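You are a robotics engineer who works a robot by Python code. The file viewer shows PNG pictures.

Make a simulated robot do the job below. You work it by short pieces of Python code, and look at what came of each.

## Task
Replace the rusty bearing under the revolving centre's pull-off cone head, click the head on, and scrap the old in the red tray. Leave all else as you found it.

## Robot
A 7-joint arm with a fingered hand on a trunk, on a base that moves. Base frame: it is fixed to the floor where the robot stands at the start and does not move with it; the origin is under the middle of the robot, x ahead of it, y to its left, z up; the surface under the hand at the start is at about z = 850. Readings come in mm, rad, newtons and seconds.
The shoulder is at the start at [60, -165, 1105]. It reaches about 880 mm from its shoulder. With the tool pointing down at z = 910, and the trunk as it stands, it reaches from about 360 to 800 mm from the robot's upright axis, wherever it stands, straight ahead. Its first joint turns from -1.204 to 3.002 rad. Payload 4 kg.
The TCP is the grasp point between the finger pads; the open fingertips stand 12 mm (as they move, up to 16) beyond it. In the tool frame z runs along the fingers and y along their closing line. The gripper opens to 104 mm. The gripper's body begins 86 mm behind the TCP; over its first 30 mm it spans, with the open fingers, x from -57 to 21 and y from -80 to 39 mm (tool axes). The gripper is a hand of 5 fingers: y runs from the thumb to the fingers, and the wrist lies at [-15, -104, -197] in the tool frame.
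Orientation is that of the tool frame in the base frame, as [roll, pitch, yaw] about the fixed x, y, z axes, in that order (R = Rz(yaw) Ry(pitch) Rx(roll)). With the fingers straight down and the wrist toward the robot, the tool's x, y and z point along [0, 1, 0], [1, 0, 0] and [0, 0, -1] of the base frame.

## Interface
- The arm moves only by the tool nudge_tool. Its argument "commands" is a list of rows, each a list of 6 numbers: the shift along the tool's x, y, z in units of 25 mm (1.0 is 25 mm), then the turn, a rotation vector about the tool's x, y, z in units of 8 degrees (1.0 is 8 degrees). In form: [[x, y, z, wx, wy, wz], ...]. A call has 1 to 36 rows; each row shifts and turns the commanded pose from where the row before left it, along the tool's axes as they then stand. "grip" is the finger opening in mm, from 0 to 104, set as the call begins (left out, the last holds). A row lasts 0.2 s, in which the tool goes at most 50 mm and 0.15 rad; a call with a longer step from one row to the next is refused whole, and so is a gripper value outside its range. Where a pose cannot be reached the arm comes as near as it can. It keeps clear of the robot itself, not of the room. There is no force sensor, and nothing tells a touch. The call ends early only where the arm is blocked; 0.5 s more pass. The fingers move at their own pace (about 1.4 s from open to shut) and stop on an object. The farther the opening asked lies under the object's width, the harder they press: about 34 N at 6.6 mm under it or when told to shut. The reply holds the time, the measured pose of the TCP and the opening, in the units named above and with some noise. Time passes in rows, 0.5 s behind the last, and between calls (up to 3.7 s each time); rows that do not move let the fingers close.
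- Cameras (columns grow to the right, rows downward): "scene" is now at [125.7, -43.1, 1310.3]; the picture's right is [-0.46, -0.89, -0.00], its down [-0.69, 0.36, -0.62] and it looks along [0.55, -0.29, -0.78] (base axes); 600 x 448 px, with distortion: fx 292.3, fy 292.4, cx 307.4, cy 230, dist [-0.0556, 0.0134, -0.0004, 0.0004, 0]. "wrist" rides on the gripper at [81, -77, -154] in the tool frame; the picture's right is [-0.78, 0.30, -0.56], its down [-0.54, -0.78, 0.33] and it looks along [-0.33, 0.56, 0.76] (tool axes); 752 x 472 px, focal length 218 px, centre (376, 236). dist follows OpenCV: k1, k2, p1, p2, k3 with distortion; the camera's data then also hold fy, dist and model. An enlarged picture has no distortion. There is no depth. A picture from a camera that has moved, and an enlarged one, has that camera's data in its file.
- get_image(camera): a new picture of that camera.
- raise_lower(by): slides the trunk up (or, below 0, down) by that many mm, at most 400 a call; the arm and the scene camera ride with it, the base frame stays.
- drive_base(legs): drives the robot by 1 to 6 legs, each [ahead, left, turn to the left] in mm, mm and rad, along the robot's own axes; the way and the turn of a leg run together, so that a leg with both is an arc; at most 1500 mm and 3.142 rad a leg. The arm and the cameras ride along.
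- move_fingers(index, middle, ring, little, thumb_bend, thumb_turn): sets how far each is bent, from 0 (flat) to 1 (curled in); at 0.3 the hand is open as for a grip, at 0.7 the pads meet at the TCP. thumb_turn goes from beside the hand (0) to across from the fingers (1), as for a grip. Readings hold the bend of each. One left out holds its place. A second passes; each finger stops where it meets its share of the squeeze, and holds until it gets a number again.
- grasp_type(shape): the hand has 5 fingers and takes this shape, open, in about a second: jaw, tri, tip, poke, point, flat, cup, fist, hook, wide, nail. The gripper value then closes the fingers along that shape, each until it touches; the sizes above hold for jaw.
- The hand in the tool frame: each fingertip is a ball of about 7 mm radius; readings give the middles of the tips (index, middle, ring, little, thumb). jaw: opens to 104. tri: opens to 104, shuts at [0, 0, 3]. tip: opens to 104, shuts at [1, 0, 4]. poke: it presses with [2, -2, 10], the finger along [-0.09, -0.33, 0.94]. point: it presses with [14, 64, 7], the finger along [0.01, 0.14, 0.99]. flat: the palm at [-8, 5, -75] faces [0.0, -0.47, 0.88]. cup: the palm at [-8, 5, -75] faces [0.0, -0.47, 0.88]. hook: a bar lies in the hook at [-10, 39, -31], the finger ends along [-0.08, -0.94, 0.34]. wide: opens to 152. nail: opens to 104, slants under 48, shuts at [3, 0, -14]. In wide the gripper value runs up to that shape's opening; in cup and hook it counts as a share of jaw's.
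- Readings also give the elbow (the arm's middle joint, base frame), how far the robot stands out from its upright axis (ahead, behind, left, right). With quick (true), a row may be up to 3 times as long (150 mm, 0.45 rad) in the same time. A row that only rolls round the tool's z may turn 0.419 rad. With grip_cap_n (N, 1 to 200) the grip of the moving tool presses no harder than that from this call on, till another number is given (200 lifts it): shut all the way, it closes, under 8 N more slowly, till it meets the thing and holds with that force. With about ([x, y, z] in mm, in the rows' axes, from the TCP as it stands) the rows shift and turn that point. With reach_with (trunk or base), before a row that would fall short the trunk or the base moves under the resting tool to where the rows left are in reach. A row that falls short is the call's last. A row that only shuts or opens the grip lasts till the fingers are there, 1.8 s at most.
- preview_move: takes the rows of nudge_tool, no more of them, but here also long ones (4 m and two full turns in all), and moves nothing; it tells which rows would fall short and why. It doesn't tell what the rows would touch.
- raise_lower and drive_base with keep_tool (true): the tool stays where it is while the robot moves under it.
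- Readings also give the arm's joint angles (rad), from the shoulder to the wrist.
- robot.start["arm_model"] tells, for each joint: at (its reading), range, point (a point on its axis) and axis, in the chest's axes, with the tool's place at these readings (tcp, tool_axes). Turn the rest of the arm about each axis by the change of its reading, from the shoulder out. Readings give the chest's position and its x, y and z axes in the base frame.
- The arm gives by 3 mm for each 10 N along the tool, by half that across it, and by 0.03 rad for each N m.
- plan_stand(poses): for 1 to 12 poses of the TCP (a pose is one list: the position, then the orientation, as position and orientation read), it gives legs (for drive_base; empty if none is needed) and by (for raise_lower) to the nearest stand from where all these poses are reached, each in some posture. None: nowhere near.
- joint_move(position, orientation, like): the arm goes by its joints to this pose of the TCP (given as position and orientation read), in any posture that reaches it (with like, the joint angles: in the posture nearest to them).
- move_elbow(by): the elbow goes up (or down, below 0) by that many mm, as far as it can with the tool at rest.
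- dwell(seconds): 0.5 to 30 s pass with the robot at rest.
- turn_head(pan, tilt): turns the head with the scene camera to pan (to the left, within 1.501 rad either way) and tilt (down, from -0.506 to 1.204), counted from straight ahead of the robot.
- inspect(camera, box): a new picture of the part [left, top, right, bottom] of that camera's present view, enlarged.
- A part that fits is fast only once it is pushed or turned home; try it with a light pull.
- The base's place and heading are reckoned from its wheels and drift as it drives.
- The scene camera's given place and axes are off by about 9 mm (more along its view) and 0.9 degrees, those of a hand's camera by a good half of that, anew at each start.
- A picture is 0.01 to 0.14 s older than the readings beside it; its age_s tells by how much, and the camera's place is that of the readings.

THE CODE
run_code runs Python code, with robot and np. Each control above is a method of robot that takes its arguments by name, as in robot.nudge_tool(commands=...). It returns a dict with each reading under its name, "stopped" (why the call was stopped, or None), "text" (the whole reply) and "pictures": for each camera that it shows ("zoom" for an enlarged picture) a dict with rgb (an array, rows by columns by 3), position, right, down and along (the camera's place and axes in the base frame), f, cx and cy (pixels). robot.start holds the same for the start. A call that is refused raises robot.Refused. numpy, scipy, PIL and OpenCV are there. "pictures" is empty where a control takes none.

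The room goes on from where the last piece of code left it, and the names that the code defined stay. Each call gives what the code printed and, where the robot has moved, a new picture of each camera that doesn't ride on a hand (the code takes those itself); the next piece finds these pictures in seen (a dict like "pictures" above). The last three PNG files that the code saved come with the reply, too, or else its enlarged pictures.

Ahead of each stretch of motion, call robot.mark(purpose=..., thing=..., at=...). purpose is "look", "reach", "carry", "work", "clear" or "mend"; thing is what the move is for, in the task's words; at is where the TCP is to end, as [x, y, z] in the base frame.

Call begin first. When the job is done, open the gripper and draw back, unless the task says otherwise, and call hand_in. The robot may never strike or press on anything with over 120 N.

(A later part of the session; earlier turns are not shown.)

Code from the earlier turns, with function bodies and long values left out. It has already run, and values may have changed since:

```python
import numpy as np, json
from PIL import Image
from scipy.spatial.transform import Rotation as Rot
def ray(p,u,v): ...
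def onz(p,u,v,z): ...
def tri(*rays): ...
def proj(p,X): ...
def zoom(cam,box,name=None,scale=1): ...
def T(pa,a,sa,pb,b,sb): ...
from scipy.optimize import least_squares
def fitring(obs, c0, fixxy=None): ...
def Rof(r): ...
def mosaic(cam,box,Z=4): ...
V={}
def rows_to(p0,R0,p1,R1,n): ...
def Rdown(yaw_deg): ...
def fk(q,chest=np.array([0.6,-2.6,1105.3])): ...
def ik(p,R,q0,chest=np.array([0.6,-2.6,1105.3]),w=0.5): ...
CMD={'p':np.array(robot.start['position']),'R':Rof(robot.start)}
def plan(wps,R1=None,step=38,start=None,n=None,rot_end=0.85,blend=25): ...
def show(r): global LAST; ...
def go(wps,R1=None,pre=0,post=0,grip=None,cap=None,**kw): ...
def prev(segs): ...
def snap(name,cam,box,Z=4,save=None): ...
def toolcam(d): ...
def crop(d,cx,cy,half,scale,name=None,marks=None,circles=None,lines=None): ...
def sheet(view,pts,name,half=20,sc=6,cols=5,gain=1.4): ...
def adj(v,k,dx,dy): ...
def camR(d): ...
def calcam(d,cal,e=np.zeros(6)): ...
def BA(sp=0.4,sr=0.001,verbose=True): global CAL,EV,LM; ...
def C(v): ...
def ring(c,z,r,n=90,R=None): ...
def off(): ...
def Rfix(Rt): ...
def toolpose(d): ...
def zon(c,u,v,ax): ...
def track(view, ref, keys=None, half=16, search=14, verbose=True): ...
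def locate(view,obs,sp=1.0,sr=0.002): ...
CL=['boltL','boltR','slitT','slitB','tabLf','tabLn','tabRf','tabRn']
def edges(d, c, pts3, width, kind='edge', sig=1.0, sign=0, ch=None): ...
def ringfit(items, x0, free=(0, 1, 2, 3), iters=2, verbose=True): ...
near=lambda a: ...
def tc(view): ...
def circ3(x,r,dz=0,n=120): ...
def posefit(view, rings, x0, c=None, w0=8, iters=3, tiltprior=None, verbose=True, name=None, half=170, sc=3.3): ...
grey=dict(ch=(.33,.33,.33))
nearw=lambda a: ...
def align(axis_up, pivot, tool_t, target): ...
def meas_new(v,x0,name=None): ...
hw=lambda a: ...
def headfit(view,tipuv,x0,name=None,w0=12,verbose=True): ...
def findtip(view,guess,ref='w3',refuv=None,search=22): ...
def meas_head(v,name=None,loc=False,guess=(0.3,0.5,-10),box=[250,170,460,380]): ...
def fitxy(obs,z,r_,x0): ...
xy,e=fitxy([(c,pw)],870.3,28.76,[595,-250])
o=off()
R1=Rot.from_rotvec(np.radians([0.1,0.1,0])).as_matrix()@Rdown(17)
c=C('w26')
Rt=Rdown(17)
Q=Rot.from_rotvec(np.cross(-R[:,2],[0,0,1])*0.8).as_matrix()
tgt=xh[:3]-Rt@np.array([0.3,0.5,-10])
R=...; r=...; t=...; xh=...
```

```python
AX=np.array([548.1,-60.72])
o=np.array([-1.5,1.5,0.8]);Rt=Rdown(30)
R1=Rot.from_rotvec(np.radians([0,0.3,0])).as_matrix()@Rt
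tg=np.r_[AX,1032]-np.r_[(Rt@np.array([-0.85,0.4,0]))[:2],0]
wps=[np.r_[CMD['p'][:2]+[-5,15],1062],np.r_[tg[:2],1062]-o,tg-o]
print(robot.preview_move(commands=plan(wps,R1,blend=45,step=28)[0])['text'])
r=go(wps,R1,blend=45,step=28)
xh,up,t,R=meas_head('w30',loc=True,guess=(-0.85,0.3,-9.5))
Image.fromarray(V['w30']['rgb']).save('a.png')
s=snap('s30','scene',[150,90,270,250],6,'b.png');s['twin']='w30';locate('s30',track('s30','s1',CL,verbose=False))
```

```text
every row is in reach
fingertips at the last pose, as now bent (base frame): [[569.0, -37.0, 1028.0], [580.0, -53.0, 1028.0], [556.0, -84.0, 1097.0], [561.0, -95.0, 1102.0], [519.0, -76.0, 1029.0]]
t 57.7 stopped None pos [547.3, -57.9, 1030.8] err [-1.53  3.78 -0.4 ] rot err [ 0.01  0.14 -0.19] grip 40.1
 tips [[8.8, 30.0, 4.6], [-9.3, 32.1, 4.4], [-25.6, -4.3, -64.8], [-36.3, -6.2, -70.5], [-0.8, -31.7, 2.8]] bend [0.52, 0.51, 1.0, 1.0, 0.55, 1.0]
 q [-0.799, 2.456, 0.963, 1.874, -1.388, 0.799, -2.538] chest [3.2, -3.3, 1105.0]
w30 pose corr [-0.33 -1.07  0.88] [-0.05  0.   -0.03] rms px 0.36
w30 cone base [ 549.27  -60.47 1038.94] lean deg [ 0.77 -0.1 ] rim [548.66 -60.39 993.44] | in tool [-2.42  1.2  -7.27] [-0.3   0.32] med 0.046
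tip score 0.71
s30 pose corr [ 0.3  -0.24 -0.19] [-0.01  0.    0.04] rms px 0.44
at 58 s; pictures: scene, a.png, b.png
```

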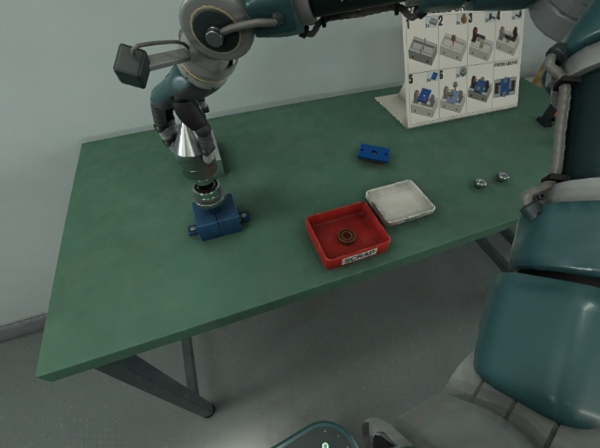

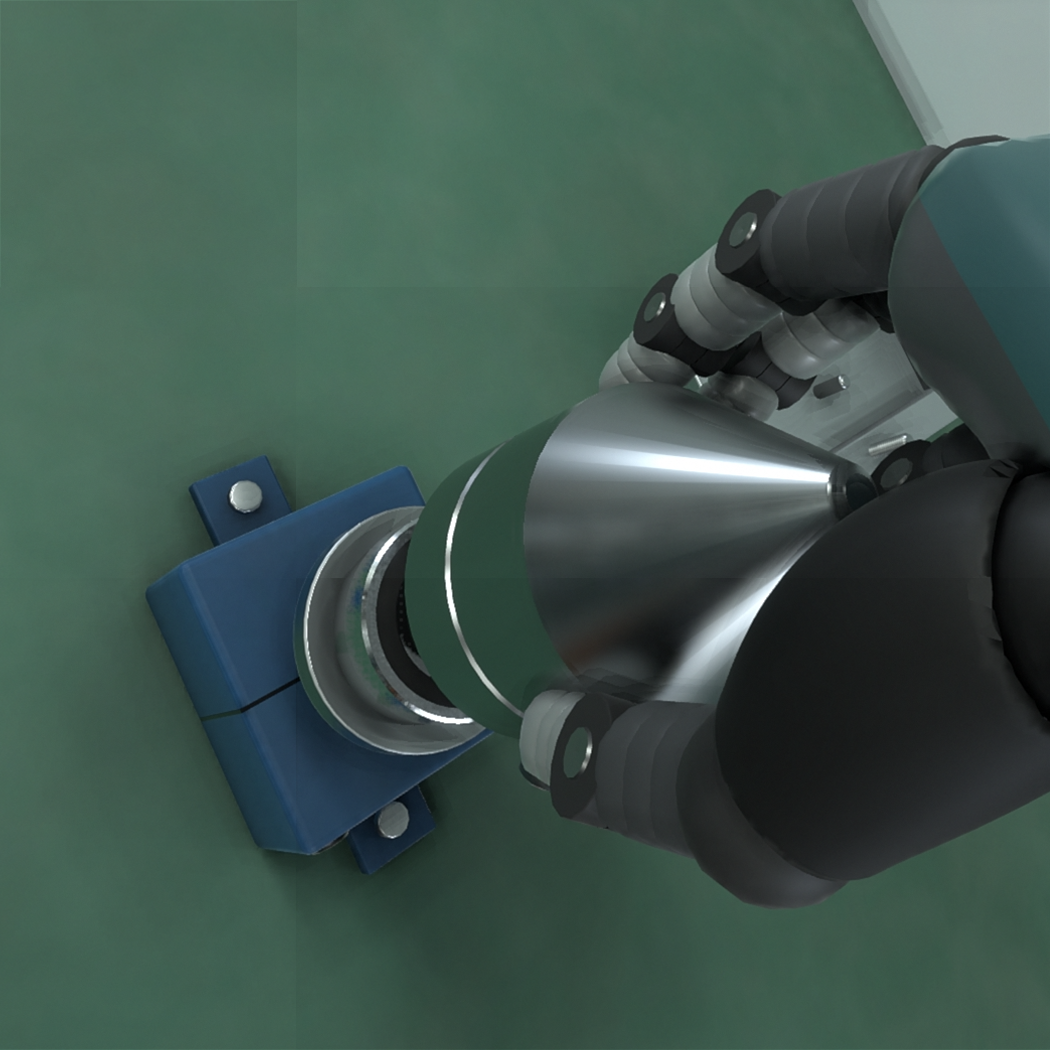

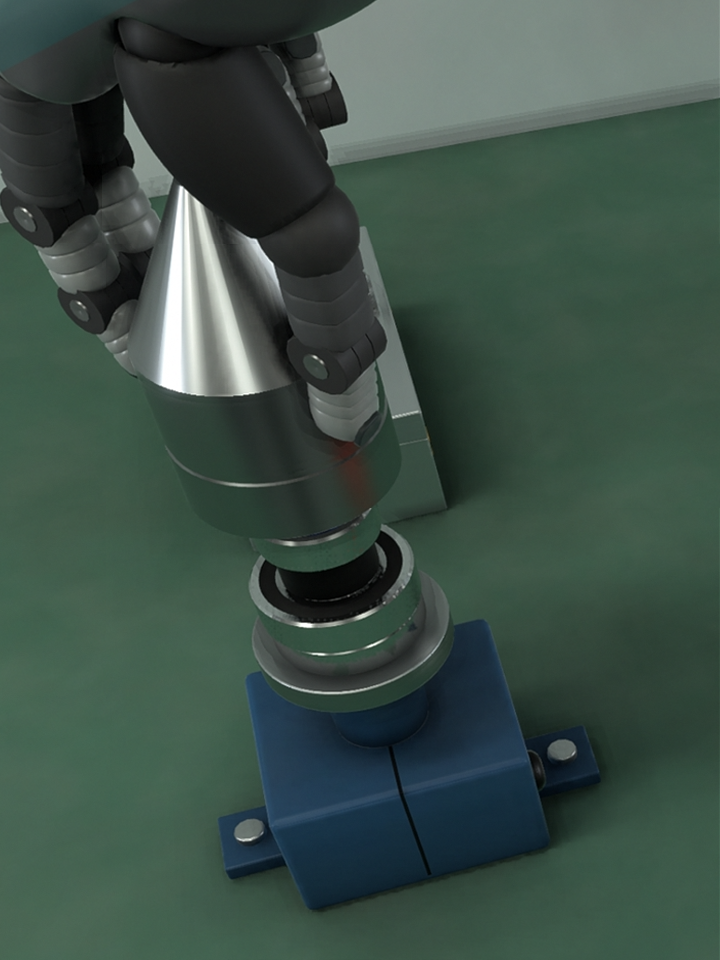

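```python
def headfit2(views,x0,w0=6,verbose=True):
    x=np.array(x0,float)
    spec={'w':[(29.0,0,lambda a:(a>95)&(a<215),dict(ch=(1,-1,1),sign=-1),1),(28.76,-27.75,lambda a:(a>95)&(a<225),dict(kind='ridge'),1),(2.96,42.7,lambda a:(a>60)&(a<230),dict(sign=1,**grey),1)],
          's':[(29.0,0,lambda a:(a>100)&(a<190),dict(sign=-1,**grey),.6),(28.76,-27.75,lambda a:((a>100)&(a<190))|((a>235)&(a<260)),dict(kind='ridge'),.6)]}
    for it in range(3):
        obs=[]
        for v in views:
            c=C(v)
            for r_,dz,mask,kw,wt in spec[v[0]]:
                e,s_=edges(V[v],c,circ3(x,r_,dz),max(2.5,(w0 if r_>5 else min(w0,5))/1.7**it),**kw);mk=mask(np.arange(120)*3);obs.append((c,r_,dz,e[mk&(s_>0.3*np.median(s_[mk]))],wt))
        def res(x):
            Rr=Rot.from_rotvec([x[3],x[4],0]).as_matrix();out=[]
            for c,r_,dz,e,wt in obs:
                D=(np.array(c['along'])+np.outer((e[:,0]-c['cx'])/c['f'],c['right'])+np.outer((e[:,1]-c['cy'])/c['f'],c['down']))@Rr
                o=Rr.T@(c['position']-x[:3]);X=o+D*((dz-o[2])/D[:,2])[:,None];out.append(wt*(np.hypot(X[:,0],X[:,1])-r_))
            return np.concatenate(out)
        s=least_squares(res,x,loss='soft_l1',f_scale=0.1,x_scale=[1,1,1,.02,.02]);x=s.x
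    up=Rot.from_rotvec([x[3],x[4],0]).as_matrix()[:,2];t,R=C(views[0])['tp']
    if verbose:print(views,'base',x[:3],'lean',np.degrees(up[:2]),'rim',x[:3]-45.5*up,'| tool',R.T@(x[:3]-t),'med',np.median(np.abs(s.fun)).round(3))
    return x,up
for v in('s3','s5'):locate(v,track(v,'s1',CL,verbose=False))
headfit2(['w3'],[548.1,-60.7,982.5,0,0]);headfit2(['w3','s3'],[548.1,-60.7,982.5,0,0])
headfit2(['w5'],[546.78,-61.06,1058.43,0.028,0.005]);headfit2(['w5','s5'],[546.78,-61.06,1058.43,0.028,0.005])
x1,_=headfit2(['w30'],xh);xh,up=headfit2(['w30','s30'],x1)
def ov(view,x,name,half,sc):
    c=C(view);u,v=proj(c,x[:3]+[0,0,-10])[0];crop(V[view],u,v,half,sc,name,lines=[proj(c,circ3(x,r_,dz,60)) for r_,dz in((29,0),(28.76,-27.75),(29,-45.5),(2.96,42.7))])
ov('w30',xh,'a.png',300,2);ov('s30',xh,'b.png',220,2.5)
```

```text
s3 pose corr [ 0.3  -0.2  -0.13] [-0.02  0.01  0.05] rms px 0.48
s5 pose corr [ 0.32 -0.17 -0.06] [-0.02  0.02  0.07] rms px 0.53
['w3'] base [548.05 -60.69 982.53] lean [-0.06  0.04] rim [548.1  -60.73 937.03] | tool [-0.58  1.6  -8.58] med 0.043
['w3', 's3'] base [548.16 -60.71 982.36] lean [ 0.02 -0.01] rim [548.14 -60.7  936.86] | tool [-0.65  1.68 -8.41] med 0.042
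['w5'] base [ 546.84  -61.08 1058.29] lean [ 0.3  -1.58] rim [ 546.6   -59.83 1012.81] | tool [ 0.25  0.52 -7.9 ] med 0.044
['w5', 's5'] base [ 547.92  -61.33 1056.38] lean [ 1.21 -1.97] rim [ 546.95  -59.77 1010.91] | tool [-0.5   1.33 -5.99] med 0.067
['w30'] base [ 548.04  -60.33 1041.16] lean [-0.13 -0.49] rim [548.14 -59.94 995.66] | tool [-1.68  0.19 -9.48] med 0.045
['w30', 's30'] base [ 548.37  -60.42 1040.55] lean [ 0.19 -0.62] rim [548.22 -59.92 995.06] | tool [-1.93  0.45 -8.88] med 0.046
at 58 s; pictures: a.png, b.png
```

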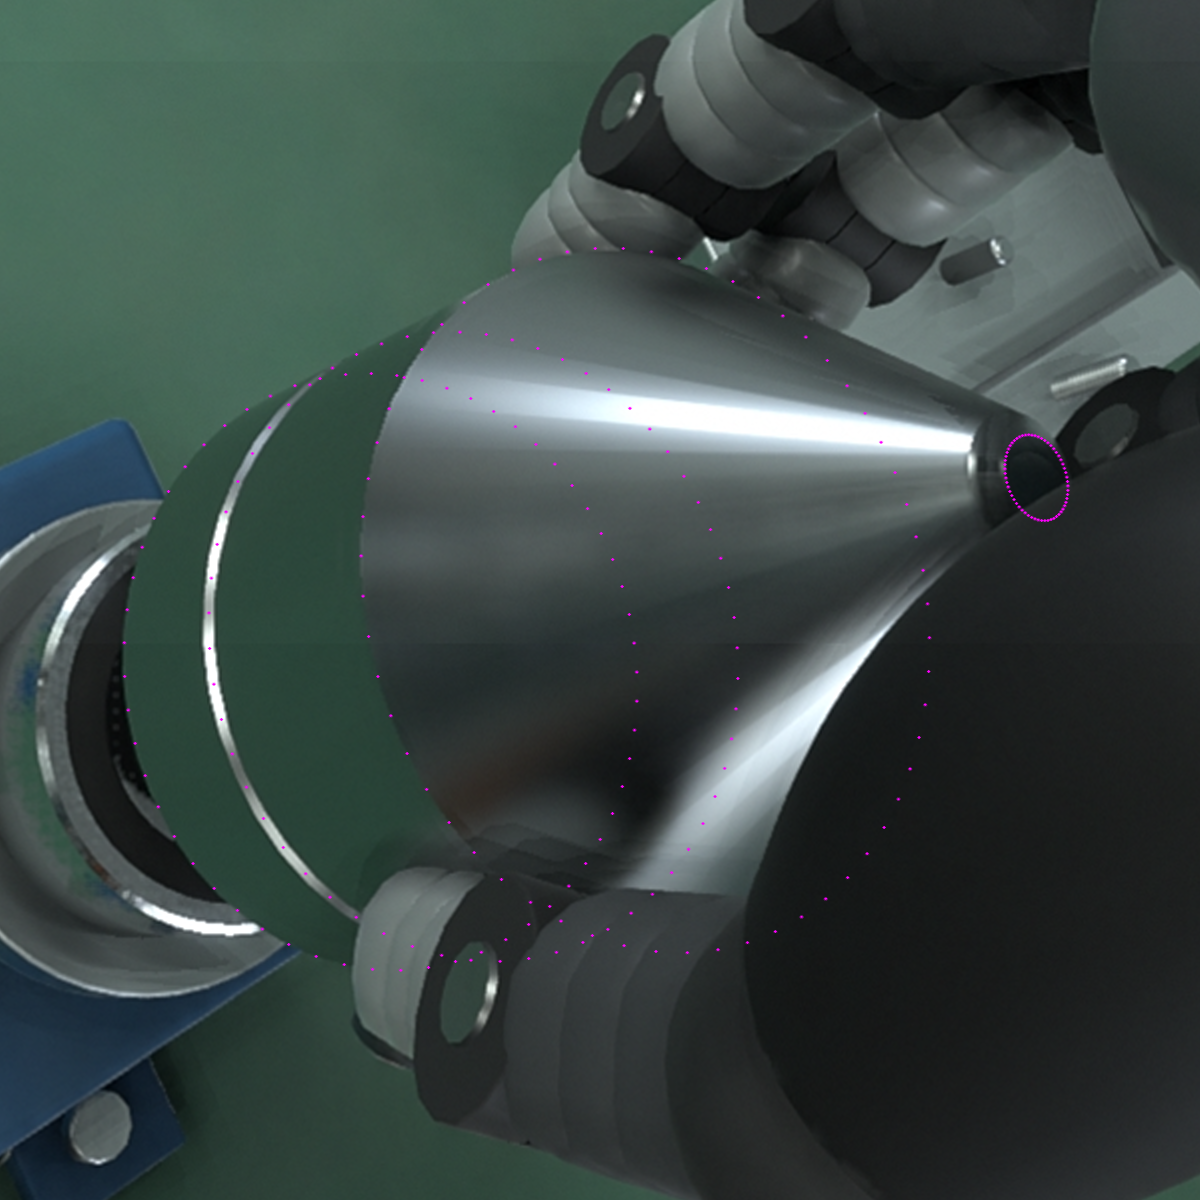

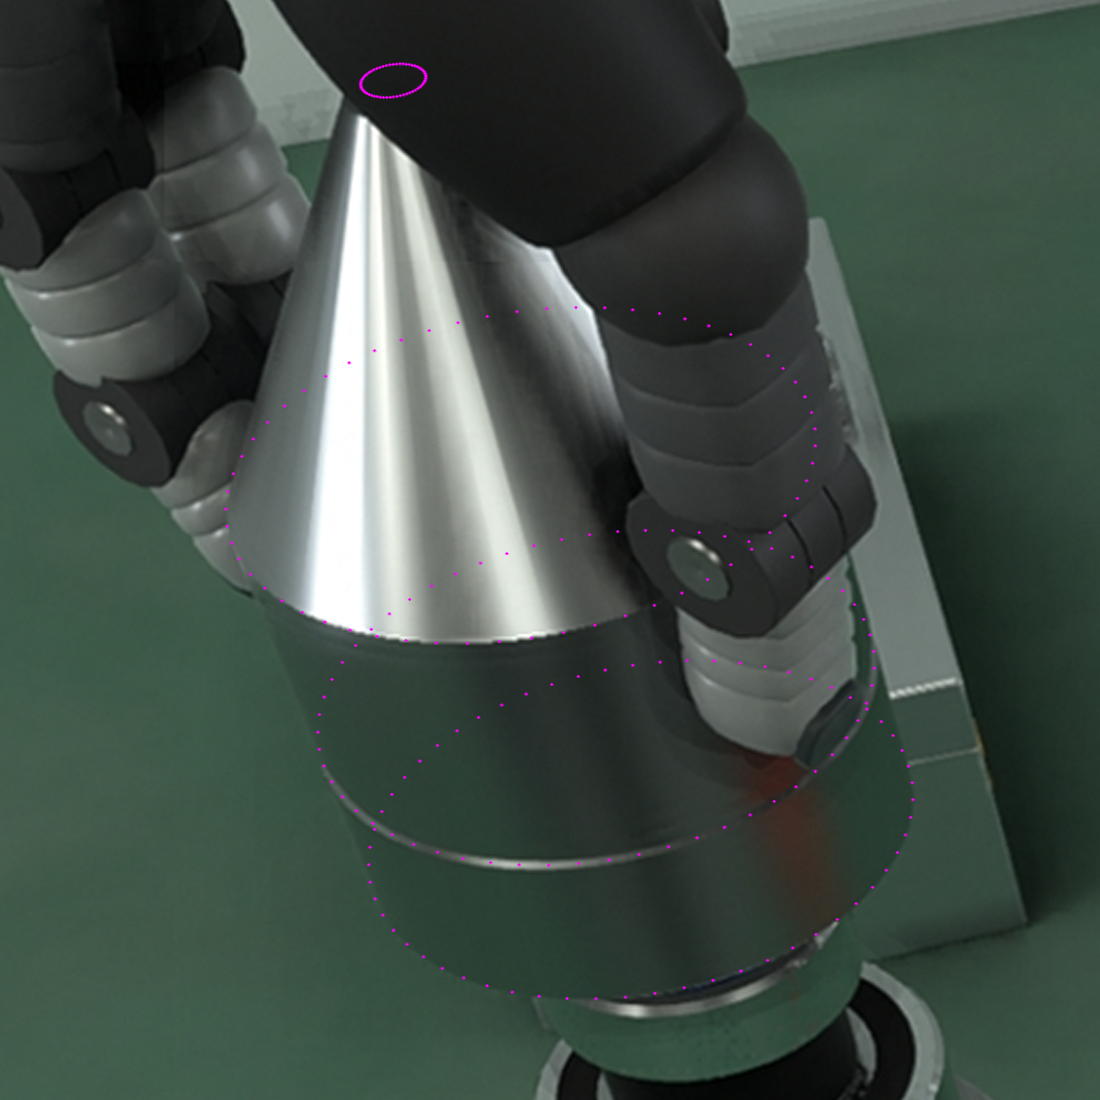

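```python
robot.mark(purpose='work',thing='cone head',at=[548,-60,970])
up=np.array([0,np.radians(-0.55),1]);up/=np.linalg.norm(up)
p1,R1=align(up,np.array([548.15,-59.93,995.5]),t,np.r_[AX,969])
r=go([p1],R1,n=5,rot_end=0.5)
XT=R.T@(x1[:3]-t)
def meas_head2(v,XT,name=None,sname=None):
    snap(v,'wrist',[250,170,460,380],5);locate(v,track(v,'w3',CL,half=20,verbose=False))
    t,R=C(v)['tp'];x0=t+R@XT;uv,sc_=findtip(v,proj(C(v),x0+[0,0,42.7])[0],search=25)
    x,_=headfit(v,uv,[*x0,0,0],verbose=False);x,up=headfit2([v],x)
    sv='s'+v[1:];s=snap(sv,'scene',[160,110,270,250],6);s['twin']=v;locate(sv,track(sv,'s1',CL,verbose=False));headfit2([v,sv],x)
    if name:ov(v,x,name,300,2)
    if sname:crop(V[sv],290,440,200,2.7,sname)
    return x,up,t,R,R.T@(x[:3]-t)
xh,up,t,R,XT=meas_head2('w31',XT,'a.png','b.png')
```

```text
t 59.2 stopped None pos [547.8, -61.9, 1006.3] err [-0.98  0.23  1.61] rot err [-0.03  0.13 -0.14] grip 40.1
 tips [[8.8, 30.0, 4.6], [-9.3, 32.1, 4.4], [-25.6, -4.3, -64.8], [-36.3, -6.2, -70.5], [-0.8, -31.7, 2.8]] bend [0.52, 0.51, 1.0, 1.0, 0.55, 1.0]
 q [-0.822, 2.463, 0.92, 1.902, -1.457, 0.749, -2.489] chest [3.3, -3.3, 1105.0]
w31 pose corr [-0.72  0.98 -1.13] [ 0.   -0.04 -0.03] rms px 0.47
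['w31'] base [ 548.34  -62.26 1014.4 ] lean [0.01 0.  ] rim [548.33 -62.26 968.9 ] | tool [-1.84  0.33 -9.23] med 0.041
s31 pose corr [ 0.34 -0.22 -0.06] [-0.01  0.01  0.04] rms px 0.54
['w31', 's31'] base [ 548.67  -62.33 1013.79] lean [ 0.3  -0.14] rim [548.44 -62.21 968.29] | tool [-2.06  0.6  -8.61] med 0.053
at 59 s; pictures: scene, a.png, b.png
```

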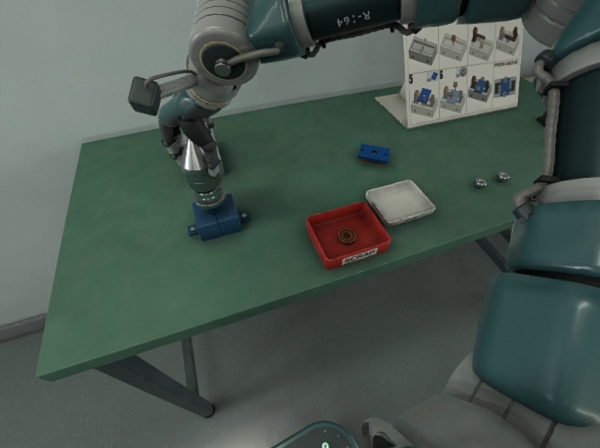

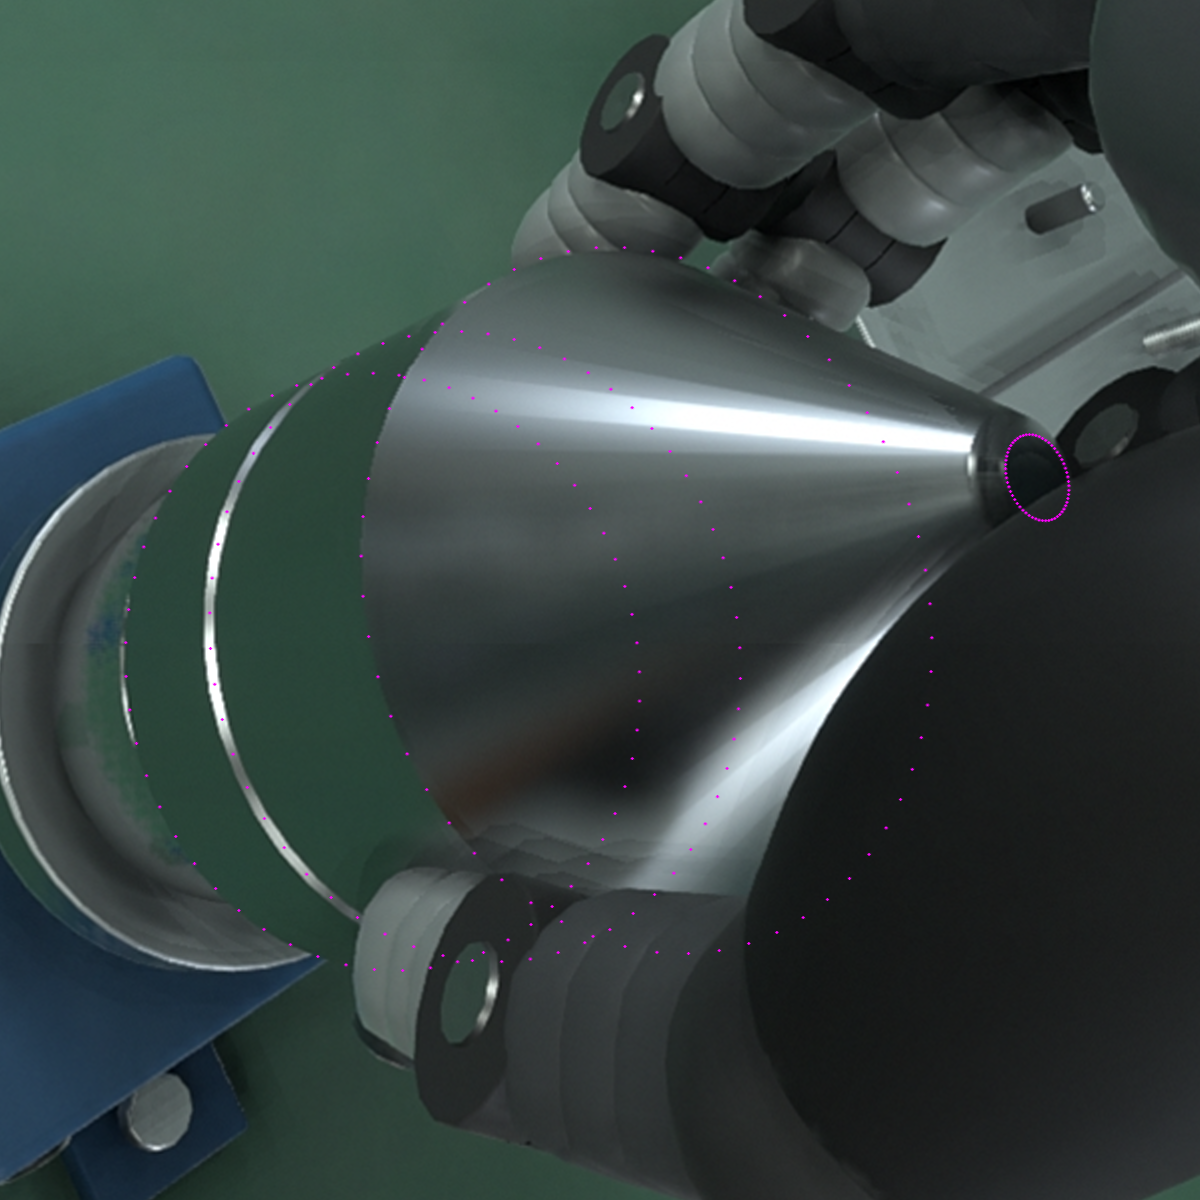

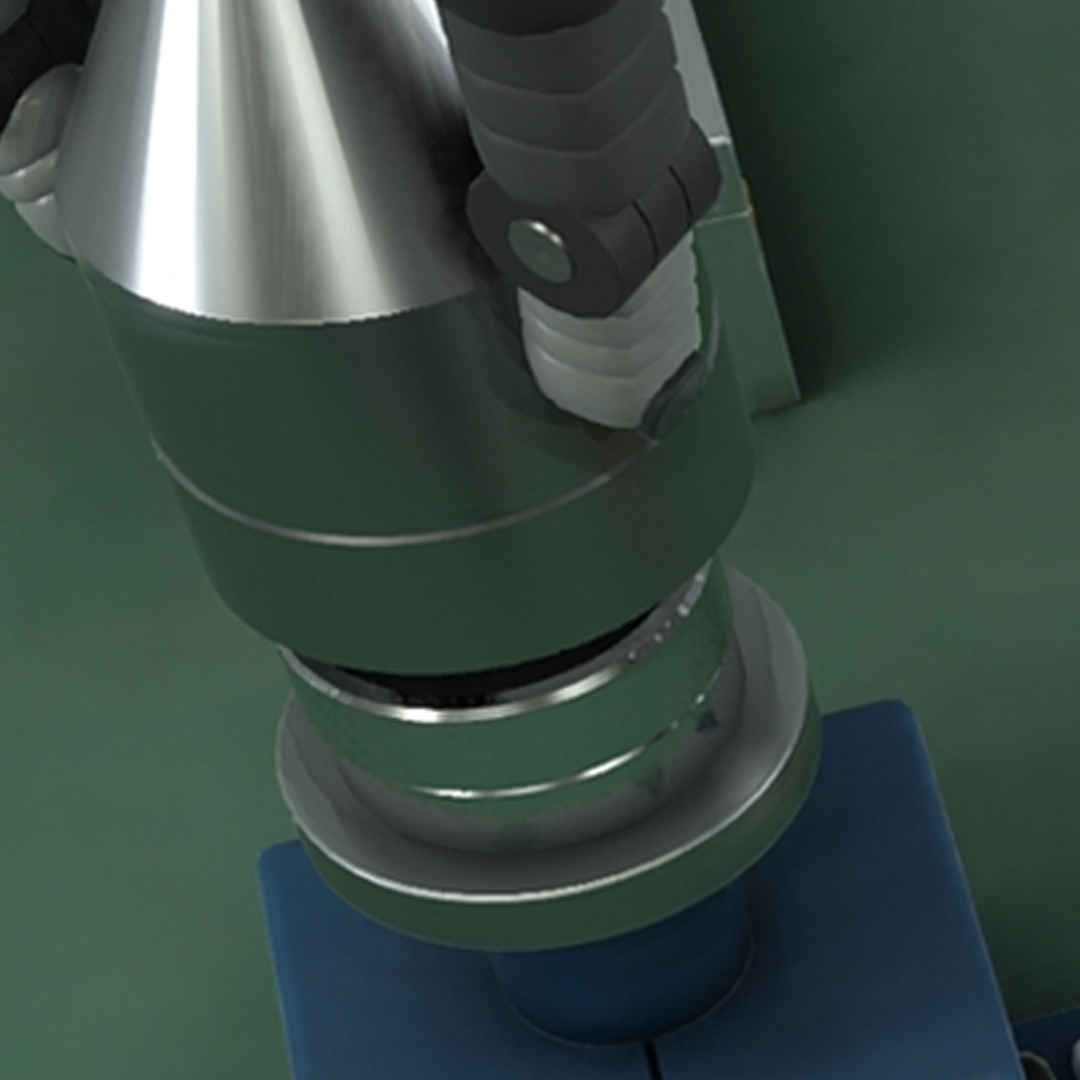

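```python
r=go([CMD['p']+[-0.25,1.5,-8.5]],n=2)
xh,up,t,R,XT=meas_head2('w32',XT,None,'a.png')
rim=xh[:3]-45.5*up;e=AX-rim[:2];print('offset',e)
if np.linalg.norm(e)<0.8:
    r=go([CMD['p']+np.r_[e,-4],CMD['p']+np.r_[e,947-rim[2]]],n=4,blend=2)
    xh,up,t,R,XT=meas_head2('w33',XT,'b.png','c.png')
```

```text
t 59.9 stopped None pos [546.6, -59.8, 997.9] err [-1.93  0.83  1.71] rot err [-0.02  0.   -0.14] grip 39.6
 tips [[10.0, 30.4, 4.8], [-7.8, 31.9, 3.5], [-25.6, -4.3, -64.8], [-36.3, -6.2, -70.5], [0.1, -32.5, 2.8]] bend [0.52, 0.51, 1.0, 1.0, 0.55, 1.0]
 q [-0.833, 2.468, 0.909, 1.908, -1.48, 0.733, -2.471] chest [3.5, -3.2, 1104.9]
w32 pose corr [ 1.25 -0.23 -0.04] [ 0.01 -0.05 -0.01] rms px 0.43
['w32'] base [ 548.7   -60.72 1006.9 ] lean [ 1.  -0.9] rim [547.9  -60.   961.41] | tool [-1.09  0.29 -9.04] med 0.034
s32 pose corr [ 0.31 -0.24 -0.07] [-0.03  0.02  0.06] rms px 0.48
['w32', 's32'] base [ 549.32  -60.89 1005.65] lean [ 1.44 -1.32] rim [548.18 -59.84 960.18] | tool [-1.54  0.76 -7.79] med 0.091
offset [ 0.2  -0.72]
t 61.0 stopped None pos [548.1, -60.8, 981.7] err [-0.63  0.54 -0.07] rot err [-0.02  0.   -0.14] grip 39.4
 tips [[10.0, 30.4, 4.8], [-7.8, 31.9, 3.5], [-25.6, -4.3, -64.8], [-36.3, -6.2, -70.5], [0.1, -32.5, 2.8]] bend [0.52, 0.51, 1.0, 1.0, 0.55, 1.0]
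 q [-0.866, 2.463, 0.906, 1.922, -1.539, 0.717, -2.433] chest [4.0, -2.4, 1106.8]
w33 pose corr [-0.46  0.58  0.29] [ 0.01 -0.07 -0.06] rms px 0.48
['w33'] base [548.19 -60.73 990.99] lean [ 0.71 -0.96] rim [547.62 -59.97 945.5 ] | tool [-0.78  0.13 -8.99] med 0.042
s33 pose corr [ 0.2  -0.25 -0.13] [-0.02  0.    0.06] rms px 0.49
['w33', 's33'] base [548.56 -60.79 990.28] lean [ 1.02 -1.16] rim [547.75 -59.87 944.8 ] | tool [-1.01  0.43 -8.29] med 0.052
at 61 s; pictures: scene, a.png, b.png, c.png
```

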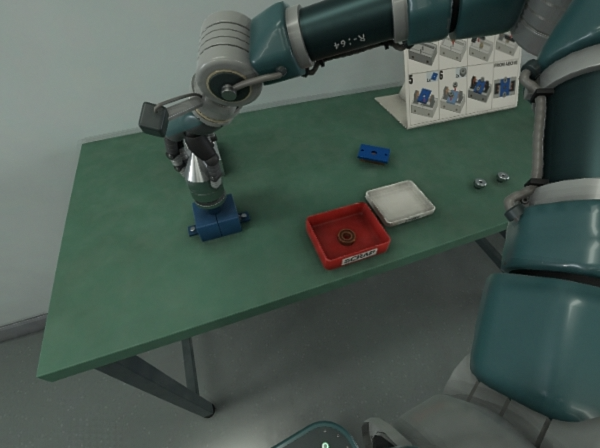

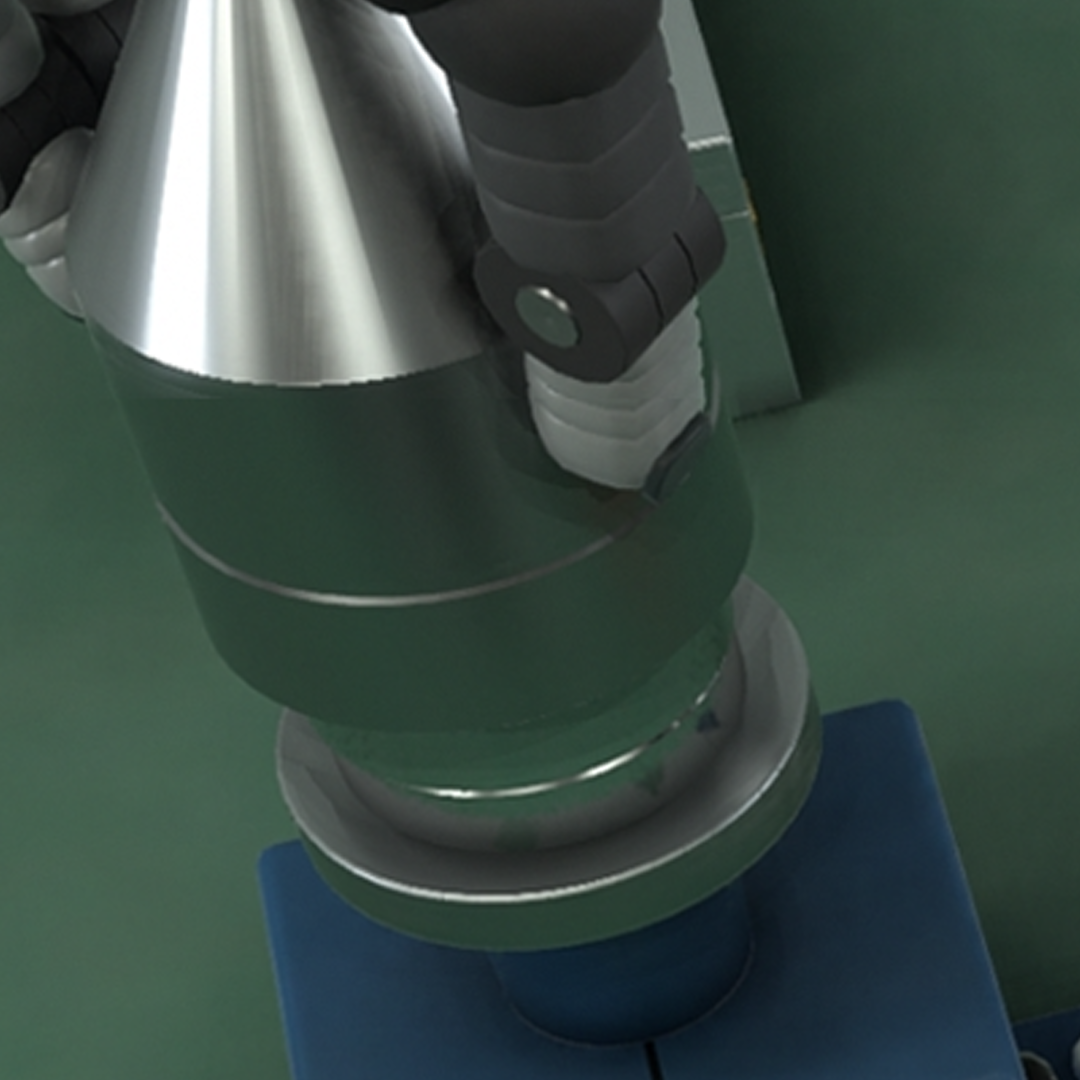

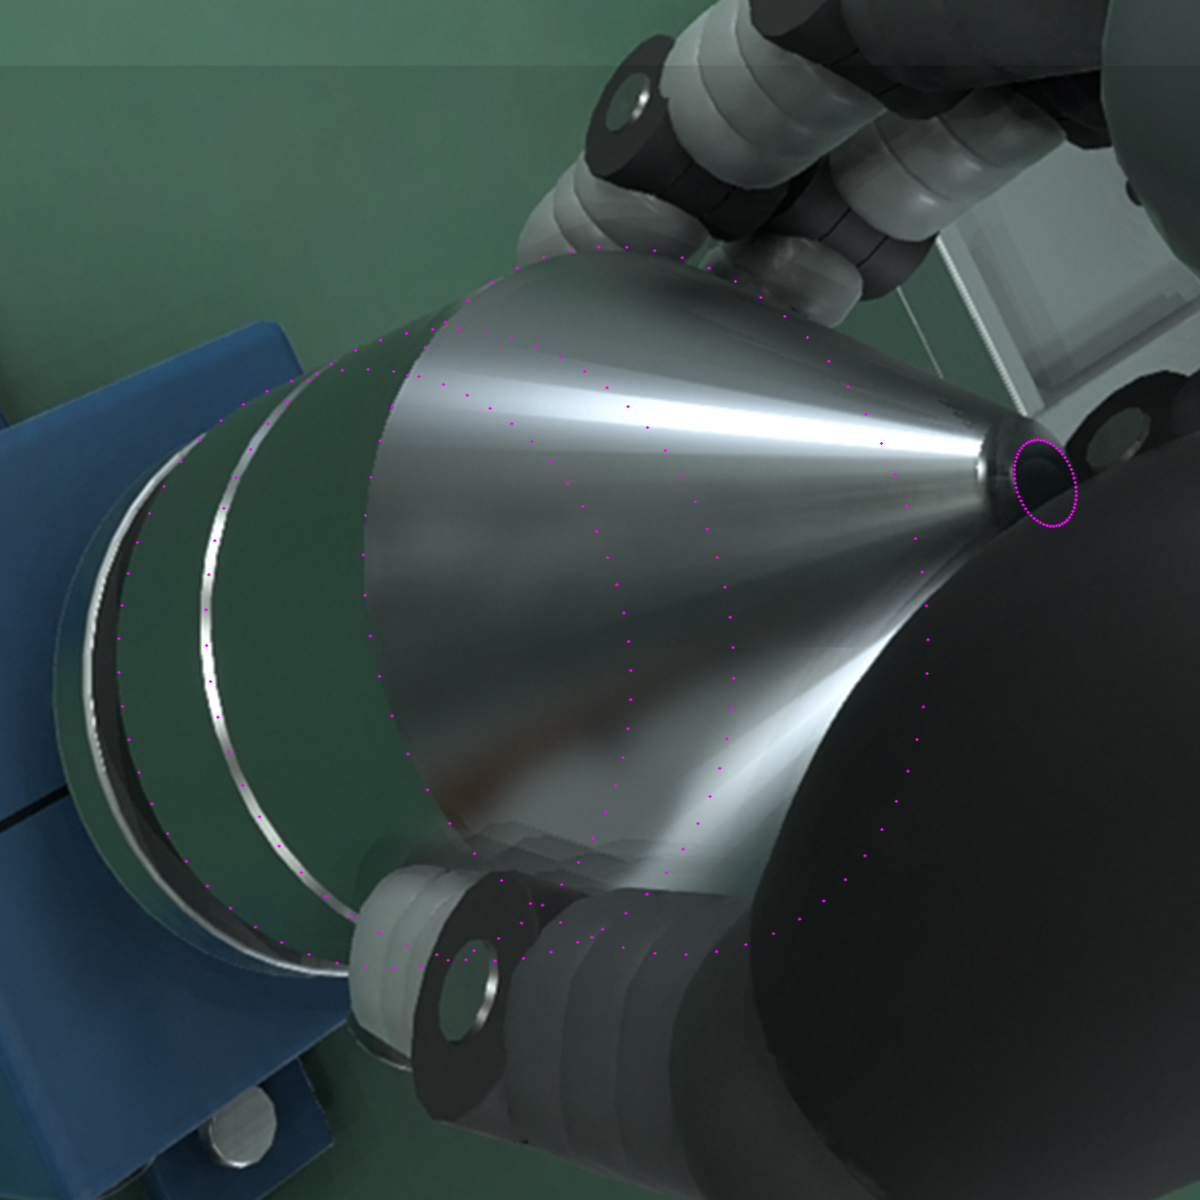

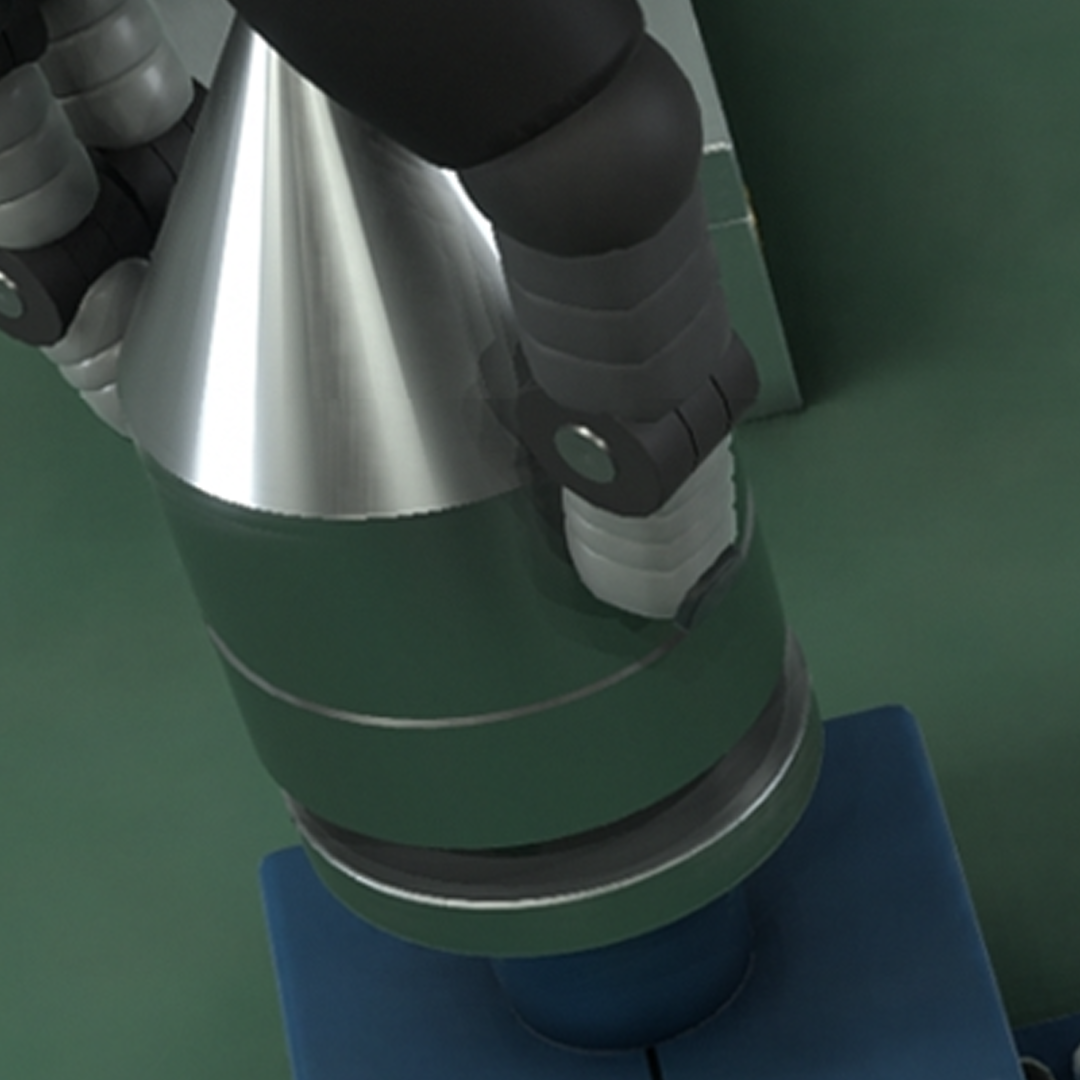

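```python
Q=Rot.from_rotvec(np.cross(up,[0,0,1])*0.8).as_matrix()
r=go([CMD['p']+[0,0,-14]],Q@CMD['R'],n=6,rot_end=0.4)
xh,up,t,R,XT=meas_head2('w34',XT,'a.png','b.png')
crop(V['s3'],350,380,200,2.7,'c.png')
```

```text
t 62.6 stopped None pos [546.4, -59.5, 974.0] err [-2.33  1.84  6.23] rot err [ 0.12 -0.06 -0.13] grip 39.9
 tips [[10.0, 30.4, 4.8], [-7.3, 30.5, 4.0], [-25.6, -4.3, -64.8], [-36.3, -6.2, -70.5], [1.2, -32.1, 2.8]] bend [0.52, 0.51, 1.0, 1.0, 0.55, 1.0]
 q [-0.873, 2.477, 0.888, 1.93, -1.588, 0.7, -2.391] chest [3.2, -2.8, 1106.0]
w34 pose corr [ 1.16 -0.1   0.12] [-0.03 -0.03  0.03] rms px 0.36
['w34'] base [547.6  -59.75 983.73] lean [-0.12  0.61] rim [547.69 -60.23 938.23] | tool [-0.37 -0.08 -9.61] med 0.036
s34 pose corr [ 0.29 -0.24 -0.11] [-0.03  0.    0.06] rms px 0.48
['w34', 's34'] base [547.83 -59.81 983.3 ] lean [0.12 0.51] rim [547.74 -60.22 937.81] | tool [-0.53  0.09 -9.18] med 0.045
at 63 s; pictures: scene, a.png, b.png, c.png
```

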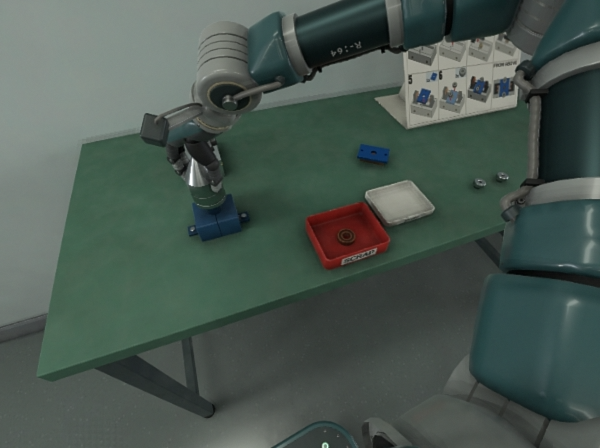

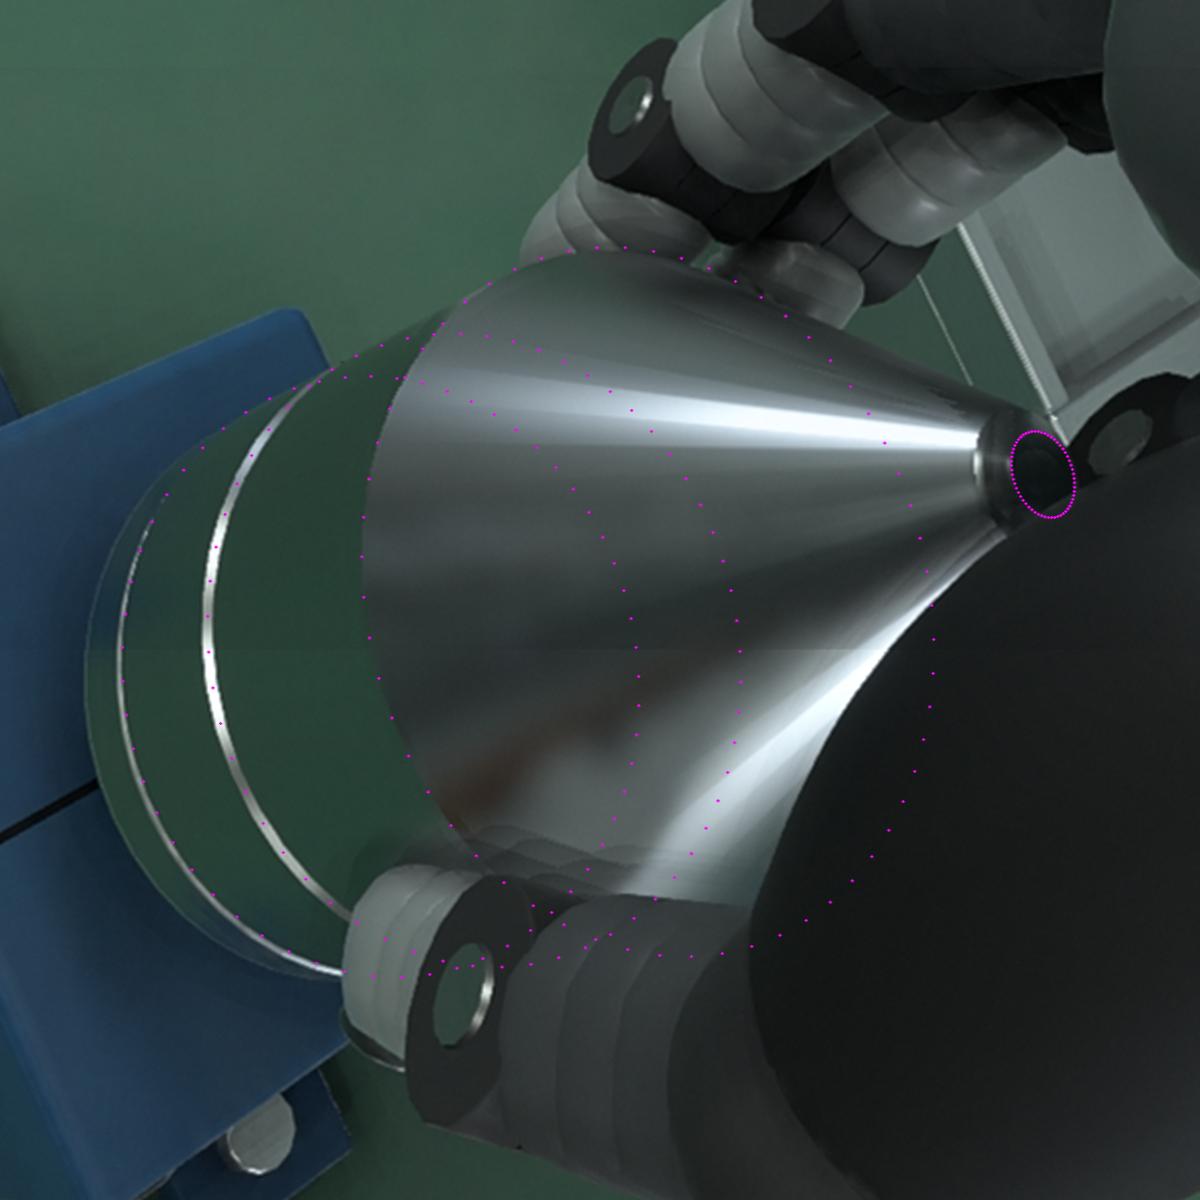

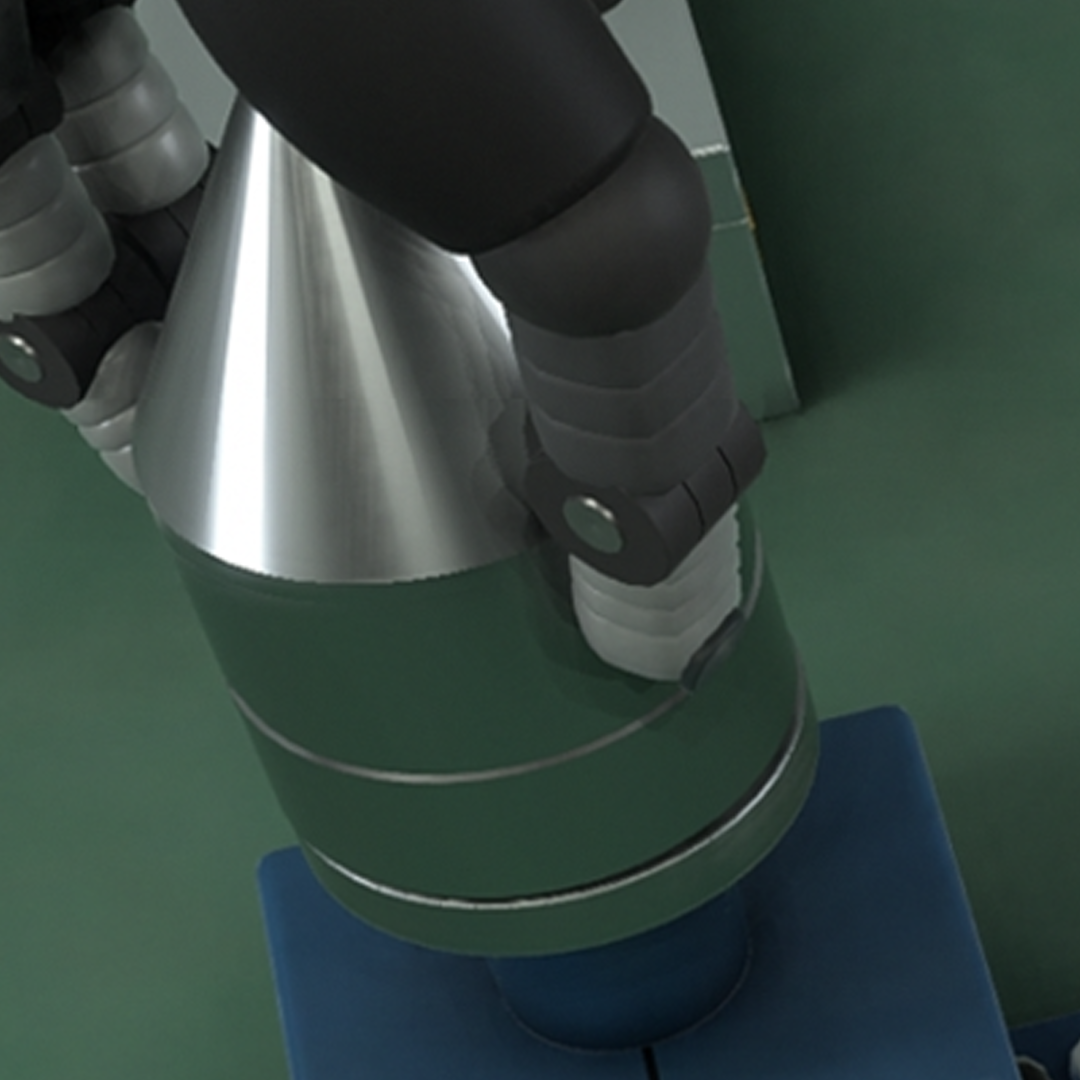

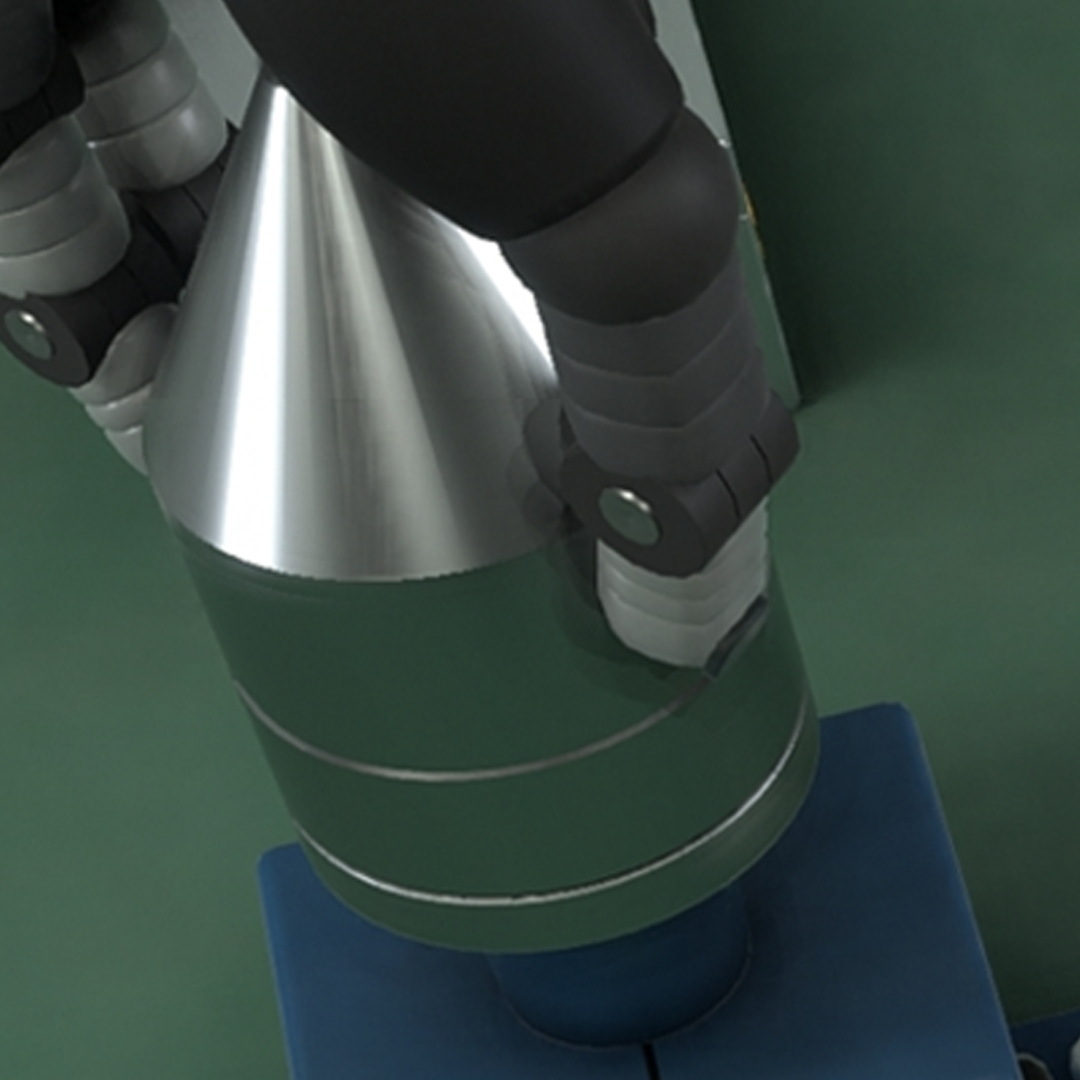

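```python
Q=Rot.from_rotvec(np.cross(up,[0,0,1])*0.6).as_matrix()
r=go([CMD['p']+[0.4,-0.9,-4.5]],Q@CMD['R'],n=3,rot_end=1)
xh,up,t,R,XT=meas_head2('w35',XT,'a.png','b.png')
```

```text
t 63.6 stopped None pos [548.5, -60.9, 972.9] err [-0.63  1.34  9.63] rot err [ 0.29 -0.36 -0.24] grip 40.1
 tips [[10.1, 29.5, 3.6], [-8.5, 29.2, 3.4], [-25.6, -4.3, -64.8], [-36.3, -6.2, -70.5], [1.1, -32.3, 2.5]] bend [0.53, 0.52, 1.0, 1.0, 0.55, 1.0]
 q [-0.88, 2.473, 0.887, 1.923, -1.588, 0.688, -2.395] chest [0.1, -3.8, 1106.0]
w35 pose corr [ 0.23  0.73 -0.46] [-0.22 -0.02  0.03] rms px 0.47
['w35'] base [547.98 -61.09 982.73] lean [-0.18 -0.1 ] rim [548.12 -61.02 937.23] | tool [ -0.6   -1.11 -10.29] med 0.034
s35 pose corr [ 0.37 -0.16 -0.  ] [-0.03  0.01  0.06] rms px 0.52
['w35', 's35'] base [548.3  -61.11 982.17] lean [ 0.1 -0.3] rim [548.22 -60.86 936.67] | tool [-0.75 -0.84 -9.73] med 0.063
at 64 s; pictures: scene, a.png, b.png
```

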